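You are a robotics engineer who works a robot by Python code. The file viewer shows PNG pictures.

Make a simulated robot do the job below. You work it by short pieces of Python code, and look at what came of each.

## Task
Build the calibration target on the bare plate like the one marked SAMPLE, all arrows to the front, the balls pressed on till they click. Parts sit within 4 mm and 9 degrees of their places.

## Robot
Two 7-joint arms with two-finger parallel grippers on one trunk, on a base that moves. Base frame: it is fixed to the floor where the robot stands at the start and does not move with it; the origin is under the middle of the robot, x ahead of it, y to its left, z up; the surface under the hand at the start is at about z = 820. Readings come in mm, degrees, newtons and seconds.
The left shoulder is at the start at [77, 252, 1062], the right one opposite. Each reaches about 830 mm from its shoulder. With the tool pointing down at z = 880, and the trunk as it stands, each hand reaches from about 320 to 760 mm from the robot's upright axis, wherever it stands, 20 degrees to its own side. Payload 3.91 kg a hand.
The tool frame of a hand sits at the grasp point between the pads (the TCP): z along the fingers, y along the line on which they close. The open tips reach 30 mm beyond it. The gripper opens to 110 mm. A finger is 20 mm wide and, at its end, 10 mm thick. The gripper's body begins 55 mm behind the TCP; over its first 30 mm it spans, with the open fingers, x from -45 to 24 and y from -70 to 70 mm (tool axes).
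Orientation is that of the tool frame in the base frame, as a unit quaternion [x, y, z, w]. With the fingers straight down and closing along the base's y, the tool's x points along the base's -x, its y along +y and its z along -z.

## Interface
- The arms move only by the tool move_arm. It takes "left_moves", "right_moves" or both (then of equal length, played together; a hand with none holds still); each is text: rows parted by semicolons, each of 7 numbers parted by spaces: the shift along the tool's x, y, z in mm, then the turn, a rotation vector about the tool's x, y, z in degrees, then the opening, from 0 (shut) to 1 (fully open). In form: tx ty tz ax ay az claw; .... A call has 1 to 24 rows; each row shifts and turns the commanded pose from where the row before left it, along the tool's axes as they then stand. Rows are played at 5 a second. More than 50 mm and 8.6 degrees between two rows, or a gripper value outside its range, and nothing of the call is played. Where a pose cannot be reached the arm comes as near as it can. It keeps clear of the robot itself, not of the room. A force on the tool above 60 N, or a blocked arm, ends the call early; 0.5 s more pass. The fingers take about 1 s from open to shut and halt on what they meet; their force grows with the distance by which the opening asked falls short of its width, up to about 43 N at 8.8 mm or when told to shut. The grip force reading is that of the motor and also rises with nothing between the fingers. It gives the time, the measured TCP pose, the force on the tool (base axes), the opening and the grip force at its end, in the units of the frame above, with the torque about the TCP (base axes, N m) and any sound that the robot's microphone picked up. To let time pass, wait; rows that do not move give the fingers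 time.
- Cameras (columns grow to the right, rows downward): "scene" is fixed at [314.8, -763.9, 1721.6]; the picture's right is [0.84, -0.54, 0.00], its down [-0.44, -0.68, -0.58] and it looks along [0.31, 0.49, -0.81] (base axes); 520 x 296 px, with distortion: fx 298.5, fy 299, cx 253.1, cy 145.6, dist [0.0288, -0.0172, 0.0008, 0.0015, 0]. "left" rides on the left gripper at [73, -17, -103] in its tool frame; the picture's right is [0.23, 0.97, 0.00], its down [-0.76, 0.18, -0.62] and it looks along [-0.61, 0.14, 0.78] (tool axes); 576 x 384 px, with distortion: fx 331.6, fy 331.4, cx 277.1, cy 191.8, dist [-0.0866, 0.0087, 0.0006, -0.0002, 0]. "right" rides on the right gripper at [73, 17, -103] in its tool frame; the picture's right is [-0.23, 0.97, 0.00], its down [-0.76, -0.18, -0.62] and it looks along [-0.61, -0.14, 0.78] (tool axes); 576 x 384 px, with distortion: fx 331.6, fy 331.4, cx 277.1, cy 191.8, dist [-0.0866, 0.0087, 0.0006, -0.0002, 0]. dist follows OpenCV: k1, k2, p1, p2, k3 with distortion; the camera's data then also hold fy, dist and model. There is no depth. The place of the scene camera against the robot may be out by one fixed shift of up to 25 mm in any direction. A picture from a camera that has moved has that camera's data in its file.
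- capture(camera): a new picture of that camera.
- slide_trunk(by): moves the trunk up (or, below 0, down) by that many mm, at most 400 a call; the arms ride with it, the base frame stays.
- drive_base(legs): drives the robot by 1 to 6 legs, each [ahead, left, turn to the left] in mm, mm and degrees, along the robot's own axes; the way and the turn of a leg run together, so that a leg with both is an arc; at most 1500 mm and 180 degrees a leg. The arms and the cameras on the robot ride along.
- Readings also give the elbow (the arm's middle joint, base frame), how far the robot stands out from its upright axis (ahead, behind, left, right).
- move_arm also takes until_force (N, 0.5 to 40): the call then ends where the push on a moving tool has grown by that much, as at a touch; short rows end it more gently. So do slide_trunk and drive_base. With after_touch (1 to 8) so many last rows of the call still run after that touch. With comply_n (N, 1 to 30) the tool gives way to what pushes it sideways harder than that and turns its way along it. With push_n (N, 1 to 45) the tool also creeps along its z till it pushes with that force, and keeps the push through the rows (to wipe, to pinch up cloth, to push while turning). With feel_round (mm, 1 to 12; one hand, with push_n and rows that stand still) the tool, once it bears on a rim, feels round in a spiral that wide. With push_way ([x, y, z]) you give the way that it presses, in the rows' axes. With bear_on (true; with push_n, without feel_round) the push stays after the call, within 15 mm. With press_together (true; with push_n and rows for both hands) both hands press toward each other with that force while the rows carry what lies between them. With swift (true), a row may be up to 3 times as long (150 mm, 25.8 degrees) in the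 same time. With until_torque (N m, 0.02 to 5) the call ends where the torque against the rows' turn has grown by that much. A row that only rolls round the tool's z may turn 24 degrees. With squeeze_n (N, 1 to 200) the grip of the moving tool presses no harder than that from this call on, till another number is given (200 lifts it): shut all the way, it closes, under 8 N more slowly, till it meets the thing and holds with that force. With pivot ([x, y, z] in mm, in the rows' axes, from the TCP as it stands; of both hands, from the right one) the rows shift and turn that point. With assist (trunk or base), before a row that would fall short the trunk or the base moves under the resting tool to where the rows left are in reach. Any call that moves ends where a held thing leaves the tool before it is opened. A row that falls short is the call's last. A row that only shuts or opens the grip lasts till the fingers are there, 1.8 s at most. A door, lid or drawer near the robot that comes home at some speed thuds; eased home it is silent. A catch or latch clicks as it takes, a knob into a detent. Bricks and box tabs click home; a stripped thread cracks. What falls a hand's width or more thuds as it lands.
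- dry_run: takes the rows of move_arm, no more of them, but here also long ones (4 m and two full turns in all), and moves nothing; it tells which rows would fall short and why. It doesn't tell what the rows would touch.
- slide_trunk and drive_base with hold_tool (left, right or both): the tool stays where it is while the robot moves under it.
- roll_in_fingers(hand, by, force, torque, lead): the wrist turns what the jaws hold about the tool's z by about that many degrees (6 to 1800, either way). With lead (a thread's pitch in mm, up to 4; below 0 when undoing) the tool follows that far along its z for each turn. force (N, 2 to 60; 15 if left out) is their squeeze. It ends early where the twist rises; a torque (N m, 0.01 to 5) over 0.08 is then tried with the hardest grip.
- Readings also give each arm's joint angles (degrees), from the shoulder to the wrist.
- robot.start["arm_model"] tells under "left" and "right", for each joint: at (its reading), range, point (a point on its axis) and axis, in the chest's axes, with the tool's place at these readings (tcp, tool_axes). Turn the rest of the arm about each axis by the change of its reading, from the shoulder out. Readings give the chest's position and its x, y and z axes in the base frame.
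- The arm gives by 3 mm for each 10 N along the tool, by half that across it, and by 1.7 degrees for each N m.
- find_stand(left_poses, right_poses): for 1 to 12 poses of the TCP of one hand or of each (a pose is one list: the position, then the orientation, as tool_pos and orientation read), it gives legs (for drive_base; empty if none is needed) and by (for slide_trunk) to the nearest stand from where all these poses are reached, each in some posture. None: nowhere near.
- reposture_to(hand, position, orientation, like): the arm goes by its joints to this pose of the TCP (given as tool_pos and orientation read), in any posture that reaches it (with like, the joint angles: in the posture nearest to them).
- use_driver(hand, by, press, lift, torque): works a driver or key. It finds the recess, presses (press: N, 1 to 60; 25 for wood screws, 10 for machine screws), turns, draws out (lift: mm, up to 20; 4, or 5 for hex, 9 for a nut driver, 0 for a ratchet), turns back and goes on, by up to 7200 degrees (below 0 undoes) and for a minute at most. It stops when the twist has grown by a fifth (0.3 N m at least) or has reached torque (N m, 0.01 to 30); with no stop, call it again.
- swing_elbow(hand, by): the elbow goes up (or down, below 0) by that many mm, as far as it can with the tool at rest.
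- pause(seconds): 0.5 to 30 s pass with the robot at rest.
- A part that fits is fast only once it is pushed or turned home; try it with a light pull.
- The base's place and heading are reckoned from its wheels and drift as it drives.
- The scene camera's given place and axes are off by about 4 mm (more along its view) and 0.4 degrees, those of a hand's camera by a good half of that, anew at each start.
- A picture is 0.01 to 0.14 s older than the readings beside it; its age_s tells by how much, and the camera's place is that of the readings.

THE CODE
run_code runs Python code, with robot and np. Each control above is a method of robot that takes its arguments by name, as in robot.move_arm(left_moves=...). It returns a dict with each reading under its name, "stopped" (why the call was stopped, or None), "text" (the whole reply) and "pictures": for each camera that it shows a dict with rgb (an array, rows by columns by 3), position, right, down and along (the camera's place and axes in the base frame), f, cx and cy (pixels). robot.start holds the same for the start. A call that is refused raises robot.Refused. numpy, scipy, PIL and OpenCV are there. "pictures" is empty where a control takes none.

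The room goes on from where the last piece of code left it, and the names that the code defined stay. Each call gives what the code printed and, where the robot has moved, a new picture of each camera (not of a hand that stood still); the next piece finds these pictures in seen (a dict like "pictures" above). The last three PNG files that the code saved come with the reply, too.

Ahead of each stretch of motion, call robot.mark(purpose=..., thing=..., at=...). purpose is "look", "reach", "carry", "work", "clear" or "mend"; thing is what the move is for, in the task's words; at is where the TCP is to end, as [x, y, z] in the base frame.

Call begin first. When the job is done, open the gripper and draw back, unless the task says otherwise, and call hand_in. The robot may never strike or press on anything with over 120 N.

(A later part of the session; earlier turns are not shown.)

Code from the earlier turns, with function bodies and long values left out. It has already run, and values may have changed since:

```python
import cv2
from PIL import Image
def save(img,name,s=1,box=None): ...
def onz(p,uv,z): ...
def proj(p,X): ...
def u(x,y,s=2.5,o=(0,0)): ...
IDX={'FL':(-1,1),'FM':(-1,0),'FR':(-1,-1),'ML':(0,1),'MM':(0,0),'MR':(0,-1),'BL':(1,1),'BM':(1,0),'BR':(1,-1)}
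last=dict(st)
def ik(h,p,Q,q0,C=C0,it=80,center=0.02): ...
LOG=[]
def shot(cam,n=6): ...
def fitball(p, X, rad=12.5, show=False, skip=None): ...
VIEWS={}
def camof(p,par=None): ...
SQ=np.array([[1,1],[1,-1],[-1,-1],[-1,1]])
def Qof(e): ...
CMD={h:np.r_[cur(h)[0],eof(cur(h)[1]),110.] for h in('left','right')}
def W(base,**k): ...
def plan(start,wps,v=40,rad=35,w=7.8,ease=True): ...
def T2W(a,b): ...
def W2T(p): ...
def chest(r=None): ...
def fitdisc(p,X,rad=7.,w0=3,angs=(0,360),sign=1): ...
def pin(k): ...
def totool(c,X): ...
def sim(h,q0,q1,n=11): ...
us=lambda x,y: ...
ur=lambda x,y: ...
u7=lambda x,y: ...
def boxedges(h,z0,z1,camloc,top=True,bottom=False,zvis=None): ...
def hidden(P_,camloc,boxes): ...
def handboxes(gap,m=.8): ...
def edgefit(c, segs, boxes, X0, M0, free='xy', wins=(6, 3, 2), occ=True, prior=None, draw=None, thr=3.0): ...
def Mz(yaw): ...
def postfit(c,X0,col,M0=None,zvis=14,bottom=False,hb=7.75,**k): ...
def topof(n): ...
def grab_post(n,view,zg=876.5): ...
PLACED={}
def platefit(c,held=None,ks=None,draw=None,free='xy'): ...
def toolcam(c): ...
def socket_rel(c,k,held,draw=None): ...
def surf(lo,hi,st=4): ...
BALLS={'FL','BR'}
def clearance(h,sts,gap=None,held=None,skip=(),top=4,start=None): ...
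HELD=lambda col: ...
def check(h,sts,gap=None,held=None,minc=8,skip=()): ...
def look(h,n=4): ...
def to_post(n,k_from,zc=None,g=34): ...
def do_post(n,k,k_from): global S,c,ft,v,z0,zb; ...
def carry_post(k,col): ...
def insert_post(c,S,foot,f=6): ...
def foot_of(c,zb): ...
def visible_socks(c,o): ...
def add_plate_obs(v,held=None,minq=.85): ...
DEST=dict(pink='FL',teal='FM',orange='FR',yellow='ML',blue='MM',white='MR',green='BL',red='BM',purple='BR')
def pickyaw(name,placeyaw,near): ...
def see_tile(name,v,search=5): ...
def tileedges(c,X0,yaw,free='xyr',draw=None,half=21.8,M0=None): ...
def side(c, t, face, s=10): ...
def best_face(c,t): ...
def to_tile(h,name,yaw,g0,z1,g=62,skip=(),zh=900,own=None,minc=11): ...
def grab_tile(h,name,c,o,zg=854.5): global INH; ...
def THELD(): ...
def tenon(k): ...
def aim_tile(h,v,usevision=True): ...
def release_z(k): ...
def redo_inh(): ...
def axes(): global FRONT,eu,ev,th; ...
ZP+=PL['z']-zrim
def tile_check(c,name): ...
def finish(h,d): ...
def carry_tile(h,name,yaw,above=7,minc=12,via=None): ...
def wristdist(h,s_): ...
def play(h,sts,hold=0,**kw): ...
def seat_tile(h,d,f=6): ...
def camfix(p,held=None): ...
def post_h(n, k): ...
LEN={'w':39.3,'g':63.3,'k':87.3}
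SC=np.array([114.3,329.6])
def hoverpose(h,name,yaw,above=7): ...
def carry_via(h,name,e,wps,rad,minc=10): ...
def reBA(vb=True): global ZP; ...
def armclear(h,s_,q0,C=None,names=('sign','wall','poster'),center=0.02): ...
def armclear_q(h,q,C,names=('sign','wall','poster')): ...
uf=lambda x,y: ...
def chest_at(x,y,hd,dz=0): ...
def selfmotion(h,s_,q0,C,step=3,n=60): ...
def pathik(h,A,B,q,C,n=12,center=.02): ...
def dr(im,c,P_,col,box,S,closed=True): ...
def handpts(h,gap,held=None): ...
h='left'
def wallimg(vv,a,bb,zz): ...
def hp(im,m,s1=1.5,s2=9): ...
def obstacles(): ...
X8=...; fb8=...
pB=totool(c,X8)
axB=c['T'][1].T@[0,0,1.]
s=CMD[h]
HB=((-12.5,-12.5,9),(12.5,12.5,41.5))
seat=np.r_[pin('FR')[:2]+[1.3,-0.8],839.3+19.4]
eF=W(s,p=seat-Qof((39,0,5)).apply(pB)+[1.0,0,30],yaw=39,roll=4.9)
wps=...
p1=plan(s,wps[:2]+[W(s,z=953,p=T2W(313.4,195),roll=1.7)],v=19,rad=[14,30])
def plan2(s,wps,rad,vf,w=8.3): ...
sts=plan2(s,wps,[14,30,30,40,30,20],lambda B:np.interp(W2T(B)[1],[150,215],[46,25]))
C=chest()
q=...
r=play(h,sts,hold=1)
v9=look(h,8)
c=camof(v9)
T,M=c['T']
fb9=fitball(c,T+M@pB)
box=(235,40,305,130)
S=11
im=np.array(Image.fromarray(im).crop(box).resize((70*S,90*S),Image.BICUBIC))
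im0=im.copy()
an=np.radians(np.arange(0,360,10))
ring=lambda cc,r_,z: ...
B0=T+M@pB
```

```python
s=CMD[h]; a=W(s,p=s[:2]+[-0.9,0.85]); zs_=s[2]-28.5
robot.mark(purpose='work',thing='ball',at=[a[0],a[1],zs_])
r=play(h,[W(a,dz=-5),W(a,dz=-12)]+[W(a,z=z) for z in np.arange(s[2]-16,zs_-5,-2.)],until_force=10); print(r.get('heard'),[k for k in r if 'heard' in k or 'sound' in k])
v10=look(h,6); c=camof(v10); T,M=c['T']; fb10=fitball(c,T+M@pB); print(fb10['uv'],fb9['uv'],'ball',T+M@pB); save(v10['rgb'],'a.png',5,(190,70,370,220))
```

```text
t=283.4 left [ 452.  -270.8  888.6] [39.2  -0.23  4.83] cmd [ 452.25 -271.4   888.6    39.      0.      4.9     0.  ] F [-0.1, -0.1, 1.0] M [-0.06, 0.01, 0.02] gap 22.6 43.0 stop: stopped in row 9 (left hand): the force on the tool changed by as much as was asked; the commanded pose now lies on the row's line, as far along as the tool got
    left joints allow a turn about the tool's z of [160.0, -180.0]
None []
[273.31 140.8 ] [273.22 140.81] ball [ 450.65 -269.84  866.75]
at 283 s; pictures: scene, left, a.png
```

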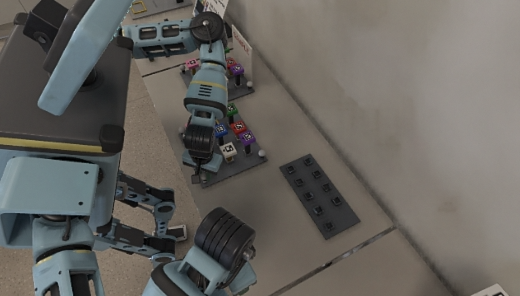

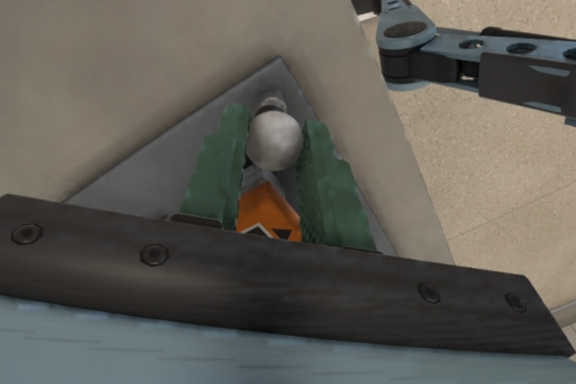

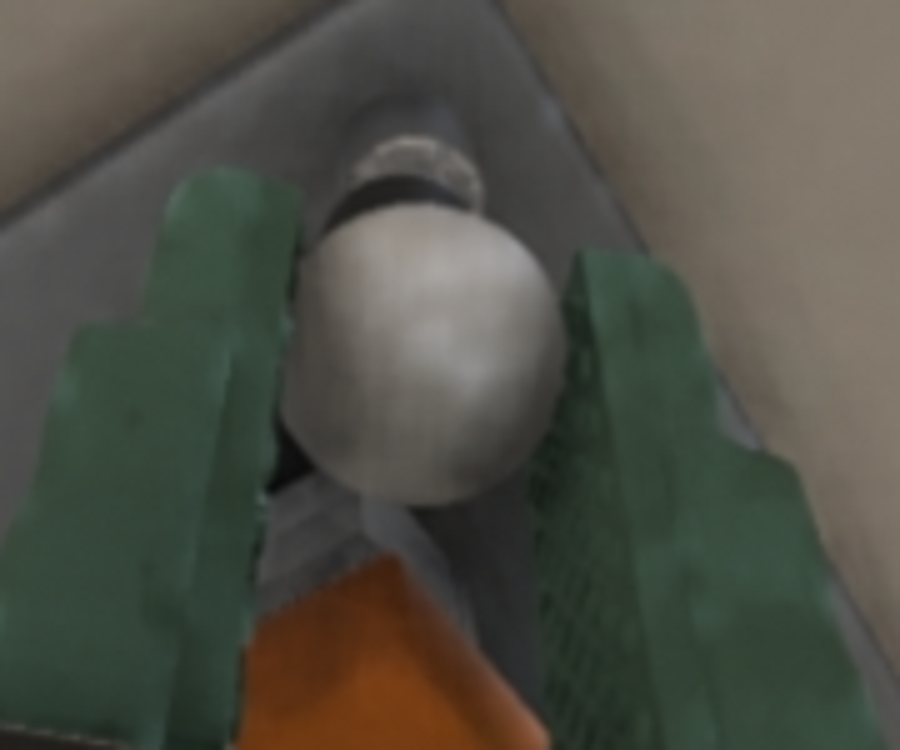

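```python
fd2=fitdisc(c,np.r_[fd['c'],839.4],rad=6.8,w0=1.5,angs=(165,300)); B1=T+M@pB; print(fd2,'ball',B1,'diff',fd2['c']-B1[:2])
print('corner',W2T(onz(c,u(279.5*2+.5,56.5*2,2),826.8)))
im=np.clip(v10['f32']*1.6,0,255).astype(np.uint8); box=(240,48,310,138); S=11; im=np.array(Image.fromarray(im).crop(box).resize((70*S,90*S),Image.BICUBIC)); im0=im.copy()
dr(im,c,ring(fd2['c'],fd2['r'],839.4),(0,255,0),box,S); dr(im,c,ring(fd['c'],fd['r'],839.4),(0,255,255),box,S); dr(im,c,ring(B1[:2],7.5,B1[2]-19.4),(255,0,0),box,S)
Image.fromarray(np.hstack([im0,im])).save('b.png')
for i,l in enumerate(LOG):
    if l.get('heard'): print(i,l['heard'],[(l.get(k+'_tool_pos'),l.get(k+'_contact_force')) for k in('left','right')],l['stopped'] and l['stopped'][:30], '| before',[(LOG[i-1].get(k+'_tool_pos')) for k in('left','right')])
```

```text
{'c': array([ 448.78, -269.65]), 'r': np.float64(6.8843624205334), 'uv': array([272.17, 110.27]), 'q': np.float64(0.07995039261452419)} ball [ 450.65 -269.84  866.75] diff [-1.87  0.19]
corner [-123.58 -128.3 ]
6 snap [([469.7, -45.7, 881.1], [1.5, 1.1, -2.2]), ([498.2, -534.2, 1079.6], [0.6, -0.7, -0.1])] stopped in row 9 (left hand):  | before [[466.2, -49.6, 912.8], [498.3, -534.3, 1079.2]]
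12 snap [([533.9, 170.4, 1002.3], [-0.9, -0.5, -0.6]), ([656.0, -291.1, 879.2], [-2.3, 1.2, 1.4])] stopped in row 11 (right hand) | before [[534.2, 170.3, 1002.7], [654.9, -292.3, 904.4]]
at 283 s; pictures: b.png
```

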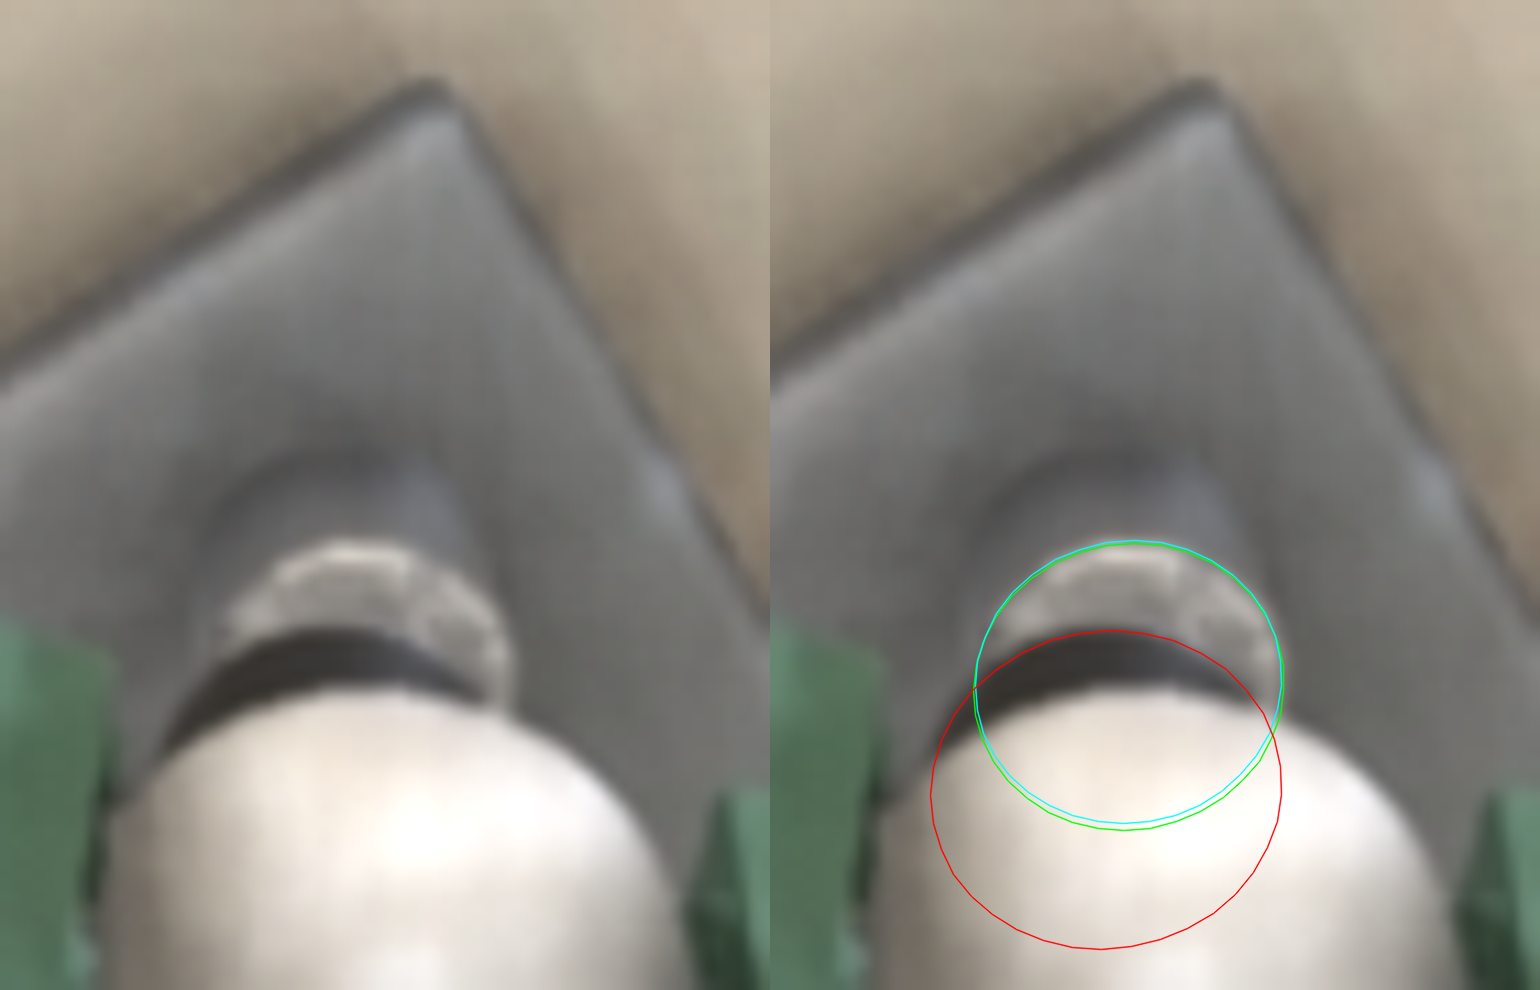

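```python
s=CMD[h]; a=W(s,p=s[:2]+[-2.0,0.35])
r=play(h,[W(a,dz=1.2),W(a,dz=1.2)]+[W(a,dz=-d_) for d_ in np.arange(0.5,14,1.7)],until_force=10); print(r.get('heard'))
v11=look(h,6); c=camof(v11); T,M=c['T']; fb11=fitball(c,T+M@pB); print(fb11['uv'],fb9['uv'],'ball',T+M@pB); save(v11['rgb'],'a.png',5,(190,70,370,220))
```

```text
t=286.1 left [ 451.1 -270.7  881.5] [39.19  0.07  5.33] cmd [ 450.25 -271.05  881.5    39.      0.      4.9     0.  ] F [2.0, 1.8, 0.6] M [0.13, 0.07, -0.03] gap 22.6 42.9 stop: stopped in row 10 (left hand): the force on the tool changed by as much as was asked; the commanded pose now lies on the row's line, as far along as the tool got
    left joints allow a turn about the tool's z of [160.0, -180.0]
    heard snap
snap
[273.29 140.84] [273.22 140.81] ball [ 448.8  -269.53  859.36]
at 286 s; pictures: scene, left, a.png
```

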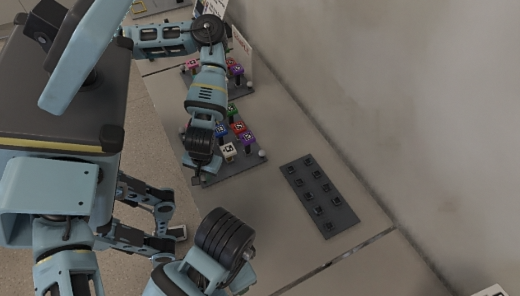

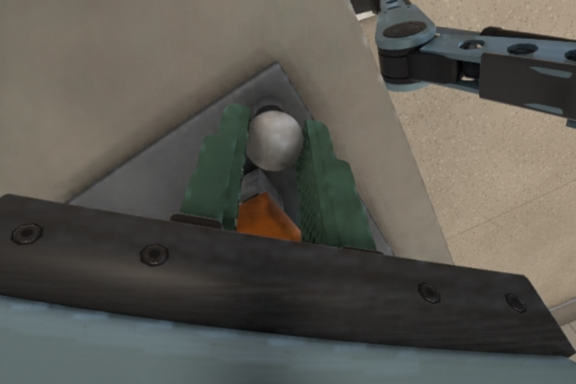

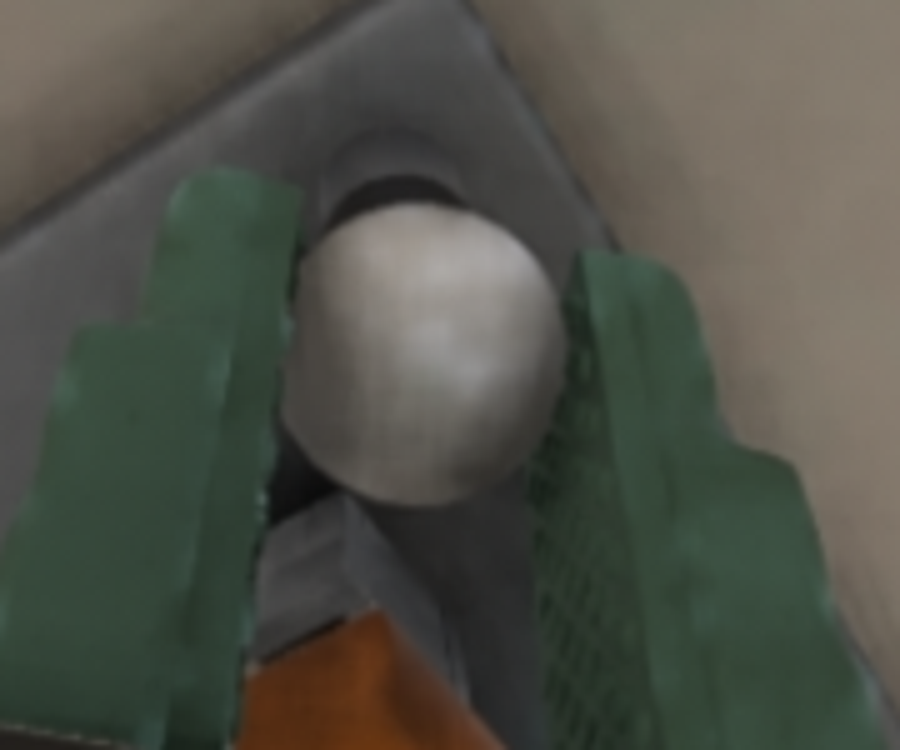

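```python
s=CMD[h]; r=play(h,[W(s,dz=1.8)],hold=3); print(r.get('heard'))
v12=look(h,4); c=camof(v12); T,M=c['T']; fb12=fitball(c,T+M@pB); print(fb12['uv'],'ball',T+M@pB)
print([(l.get('left_mean force'),l.get('right_mean force')) for l in (LOG[7],LOG[13])])
```

```text
t=287.1 left [ 451.  -270.7  881.5] [39.19  0.07  5.33] cmd [ 450.25 -271.05  883.3    39.      0.      4.9     0.  ] F [2.9, 0.1, -3.9] M [0.1, 0.08, -0.04] gap 22.6 43.0 stop: None
    left_mean force [3.71, -0.18, -4.56]
    right_mean force [0.19, 0.21, -0.17]
    left joints allow a turn about the tool's z of [160.0, -180.0]
None
[273.32 140.84] ball [ 448.7  -269.49  859.36]
[(None, None), ([0.42, -0.24, -0.17], [-2.19, 1.88, -1.51])]
at 287 s; pictures: scene
```

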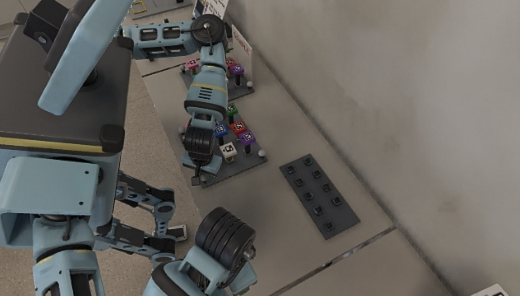

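```python
BALLS.add('FR') if isinstance(BALLS,set) else BALLS.append('FR')
s=CMD[h]; op=W(s,dz=-1.5,g=38); fin=np.r_[T2W(-105,-10),1110,-6,0,0,110]
sts=plan(op,[W(op,z=975,g=44),fin],v=34,rad=45); print(len(sts),[round(wristdist(h,x)) for x in sts])
check(h,sts,minc=4,skip=('ballFR',))
robot.mark(purpose='clear',thing='ball',at=list(fin[:3]))
r=play(h,[W(op,g=0),op]+sts,hold=1) if False else play(h,[op])
r=play(h,sts,hold=1); vf=look(h,10); save(vf['rgb'],'a.png',2.5)
```

```text
11 [413, 409, 404, 396, 382, 367, 354, 342, 332, 326, 324]
 clearance [(18.9, ('finger', 'tileFR'), [450.0, -271.0, 893.0, 39.0]), (35.4, ('finger', 'postFR'), [450.0, -271.0, 893.0, 39.0])]
 t=287.8 left [ 447.8 -270.3  881.6] [38.83 -0.14  4.79] cmd [ 450.25 -271.05  881.8    39.      0.      4.9    38.  ] F [0.5, -0.8, 0.5] M [-0.02, 0.02, 0.03] gap 37.3 0.0 stop: None
    left joints allow a turn about the tool's z of [160.0, -180.0]
 t=290.5 left [ 461.6 -168.3 1108.7] [-5.96 -0.22 -0.13] cmd [ 462.42 -168.56 1110.     -6.      0.      0.    110.  ] F [0.4, 0.8, -0.3] M [0.01, 0.0, -0.01] gap 109.7 0.0 stop: None
    left joints allow a turn about the tool's z of [0.0, -170.0]
at 291 s; pictures: scene, left, a.png
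```

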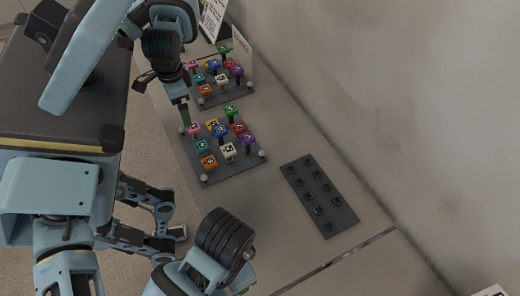

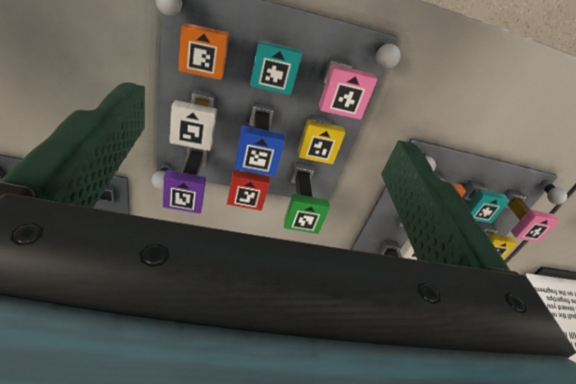

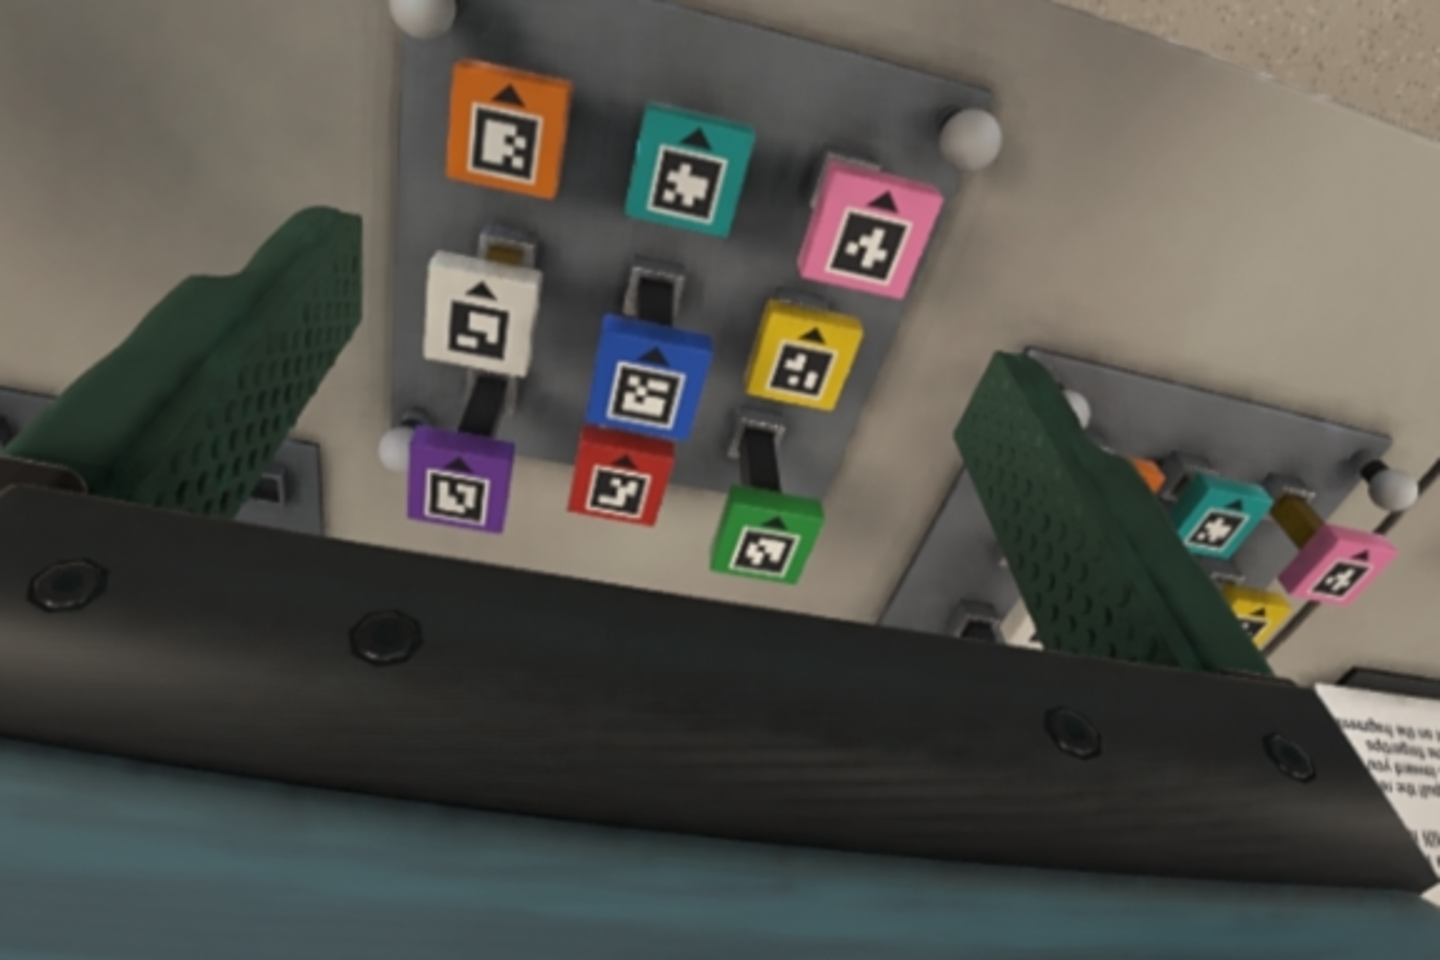

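```python
c=camof(vf)
for n in DEST: tile_check(c,n)
for k in('FL','FR','BR'):
    X=np.r_[pin(k)[:2],858.9]; f_=fitball(c,X); print(k,W2T(onz(c,f_['uv'],858.9))-W2T(X),round(f_['r'],1))
sf=shot('scene',12); cs2=camof(sf)
img=np.clip(sf['f32']*1.6,0,255).astype(np.uint8); box=(165,25,285,195); S=6
im=np.array(Image.fromarray(img).crop(box).resize((120*S,170*S),Image.BICUBIC)); i0=np.array(Image.fromarray(np.clip(VIEWS['S0']['f32']*1.6,0,255).astype(np.uint8)).crop(box).resize((120*S,170*S),Image.BICUBIC))
# same expected heights drawn on both plates
for o_ in (np.zeros(2),SC):
    for k in IDX:
        z=ZP+LEN[PLACED[k]]+15; ab=o_+np.array(IDX[k])*72; dr(im,cs2,np.array([[*T2W(*(ab+22*np.array(q_))),z] for q_ in SQ]),(255,255,255),box,S)
    for k in('FL','FR','BR'):
        uv=(proj(cs2,np.r_[T2W(*(o_+np.array(IDX[k])*[108,112])),858.9])-box[:2]+.5)*S-.5; cv2.drawMarker(im,tuple(np.round(uv).astype(int).tolist()),(255,0,0),cv2.MARKER_CROSS,10,1)
Image.fromarray(np.hstack([i0,im])).save('a.png')
df=np.abs(sf['f32']-VIEWS['S0']['f32']*sf['f32'][:,400:].mean()/VIEWS['S0']['f32'][:,400:].mean()).mean(2); save(np.clip(df*5,0,255).astype(np.uint8),'b.png',2.5)
```

```text
placed pink off [ 0.37 -0.31] yaw off 0.1 scale 0.980 q 0.99
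 placed teal off [ 0.78 -0.73] yaw off -0.2 scale 0.985 q 0.99
 placed orange off [ 0.62 -1.67] yaw off -0.0 scale 0.982 q 0.98
 placed yellow off [ 0.54 -2.03] yaw off 0.1 scale 0.981 q 0.97
 placed blue off [ 0.22 -1.23] yaw off -0.0 scale 0.984 q 0.97
 placed white off [-0.57 -1.14] yaw off -0.3 scale 0.964 q 0.99
 placed green off [-0.07 -2.7 ] yaw off 0.1 scale 0.985 q 0.93
 placed red off [-0.62 -1.51] yaw off -0.7 scale 0.982 q 0.95
 placed purple off [-1.   -0.64] yaw off -0.5 scale 0.984 q 0.94
FL [ 0.45 -0.54] 12.3
FR [ 0.24 -0.77] 12.3
BR [ 0.79 -2.31] 12.3
at 291 s; pictures: a.png, b.png
```

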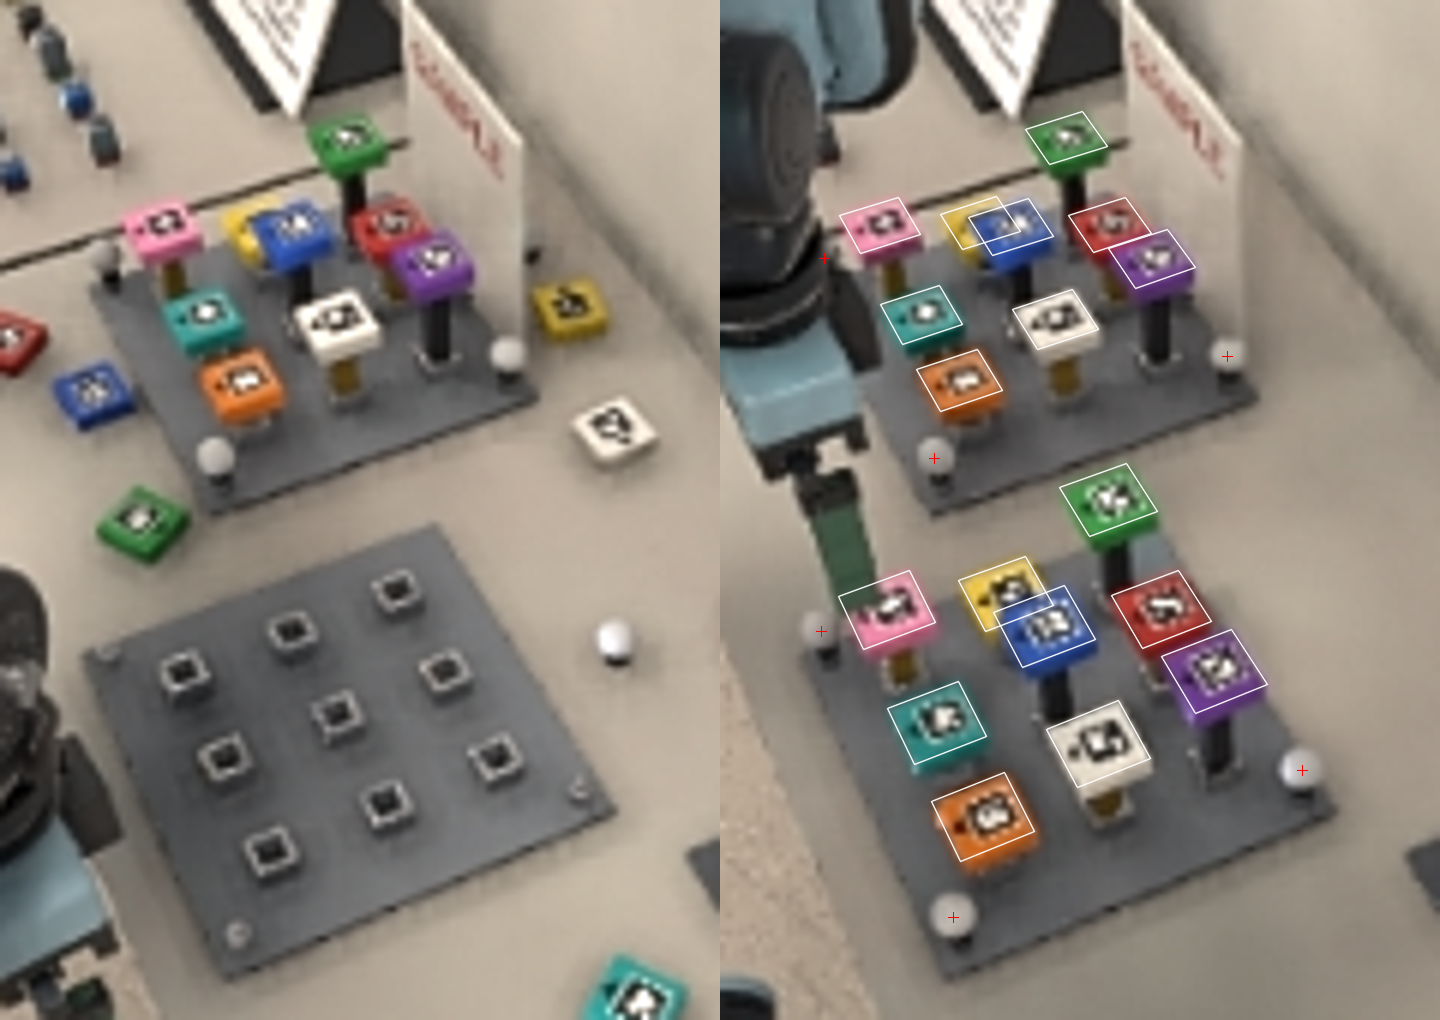

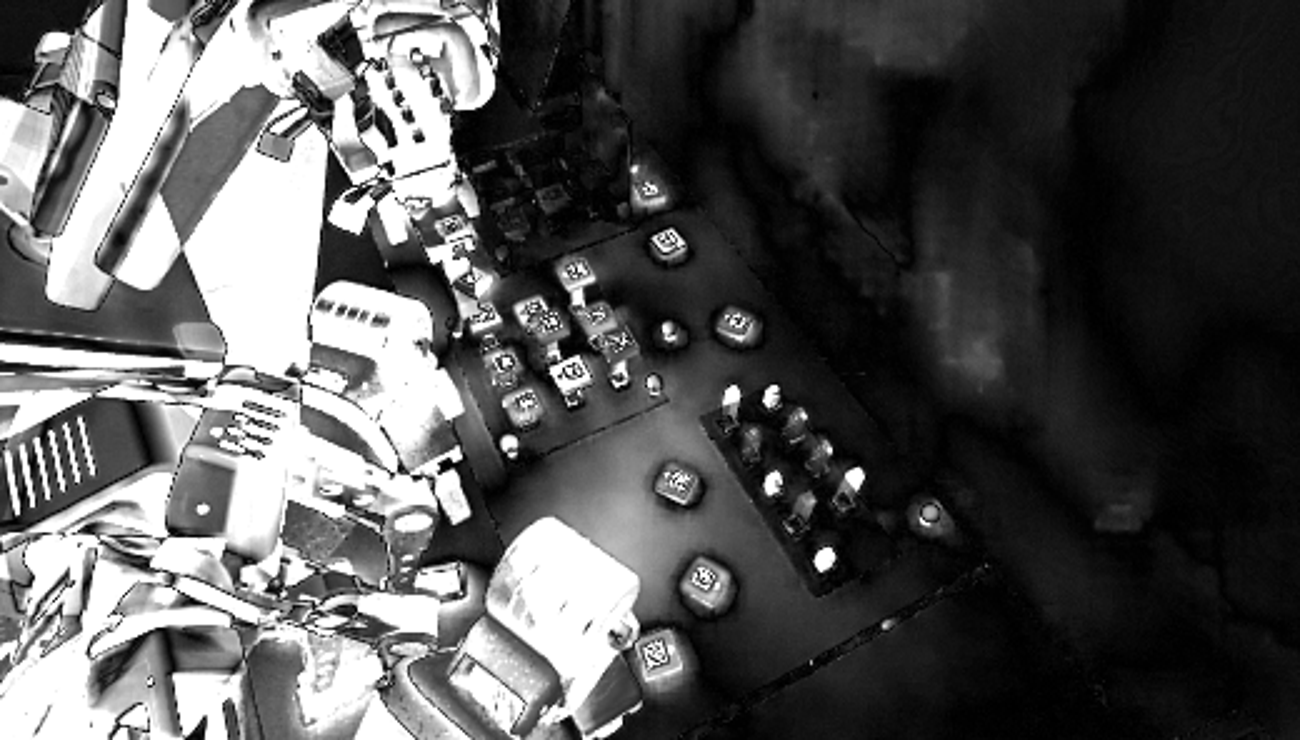

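Request:
hand_in()

```text
Handed in.
```

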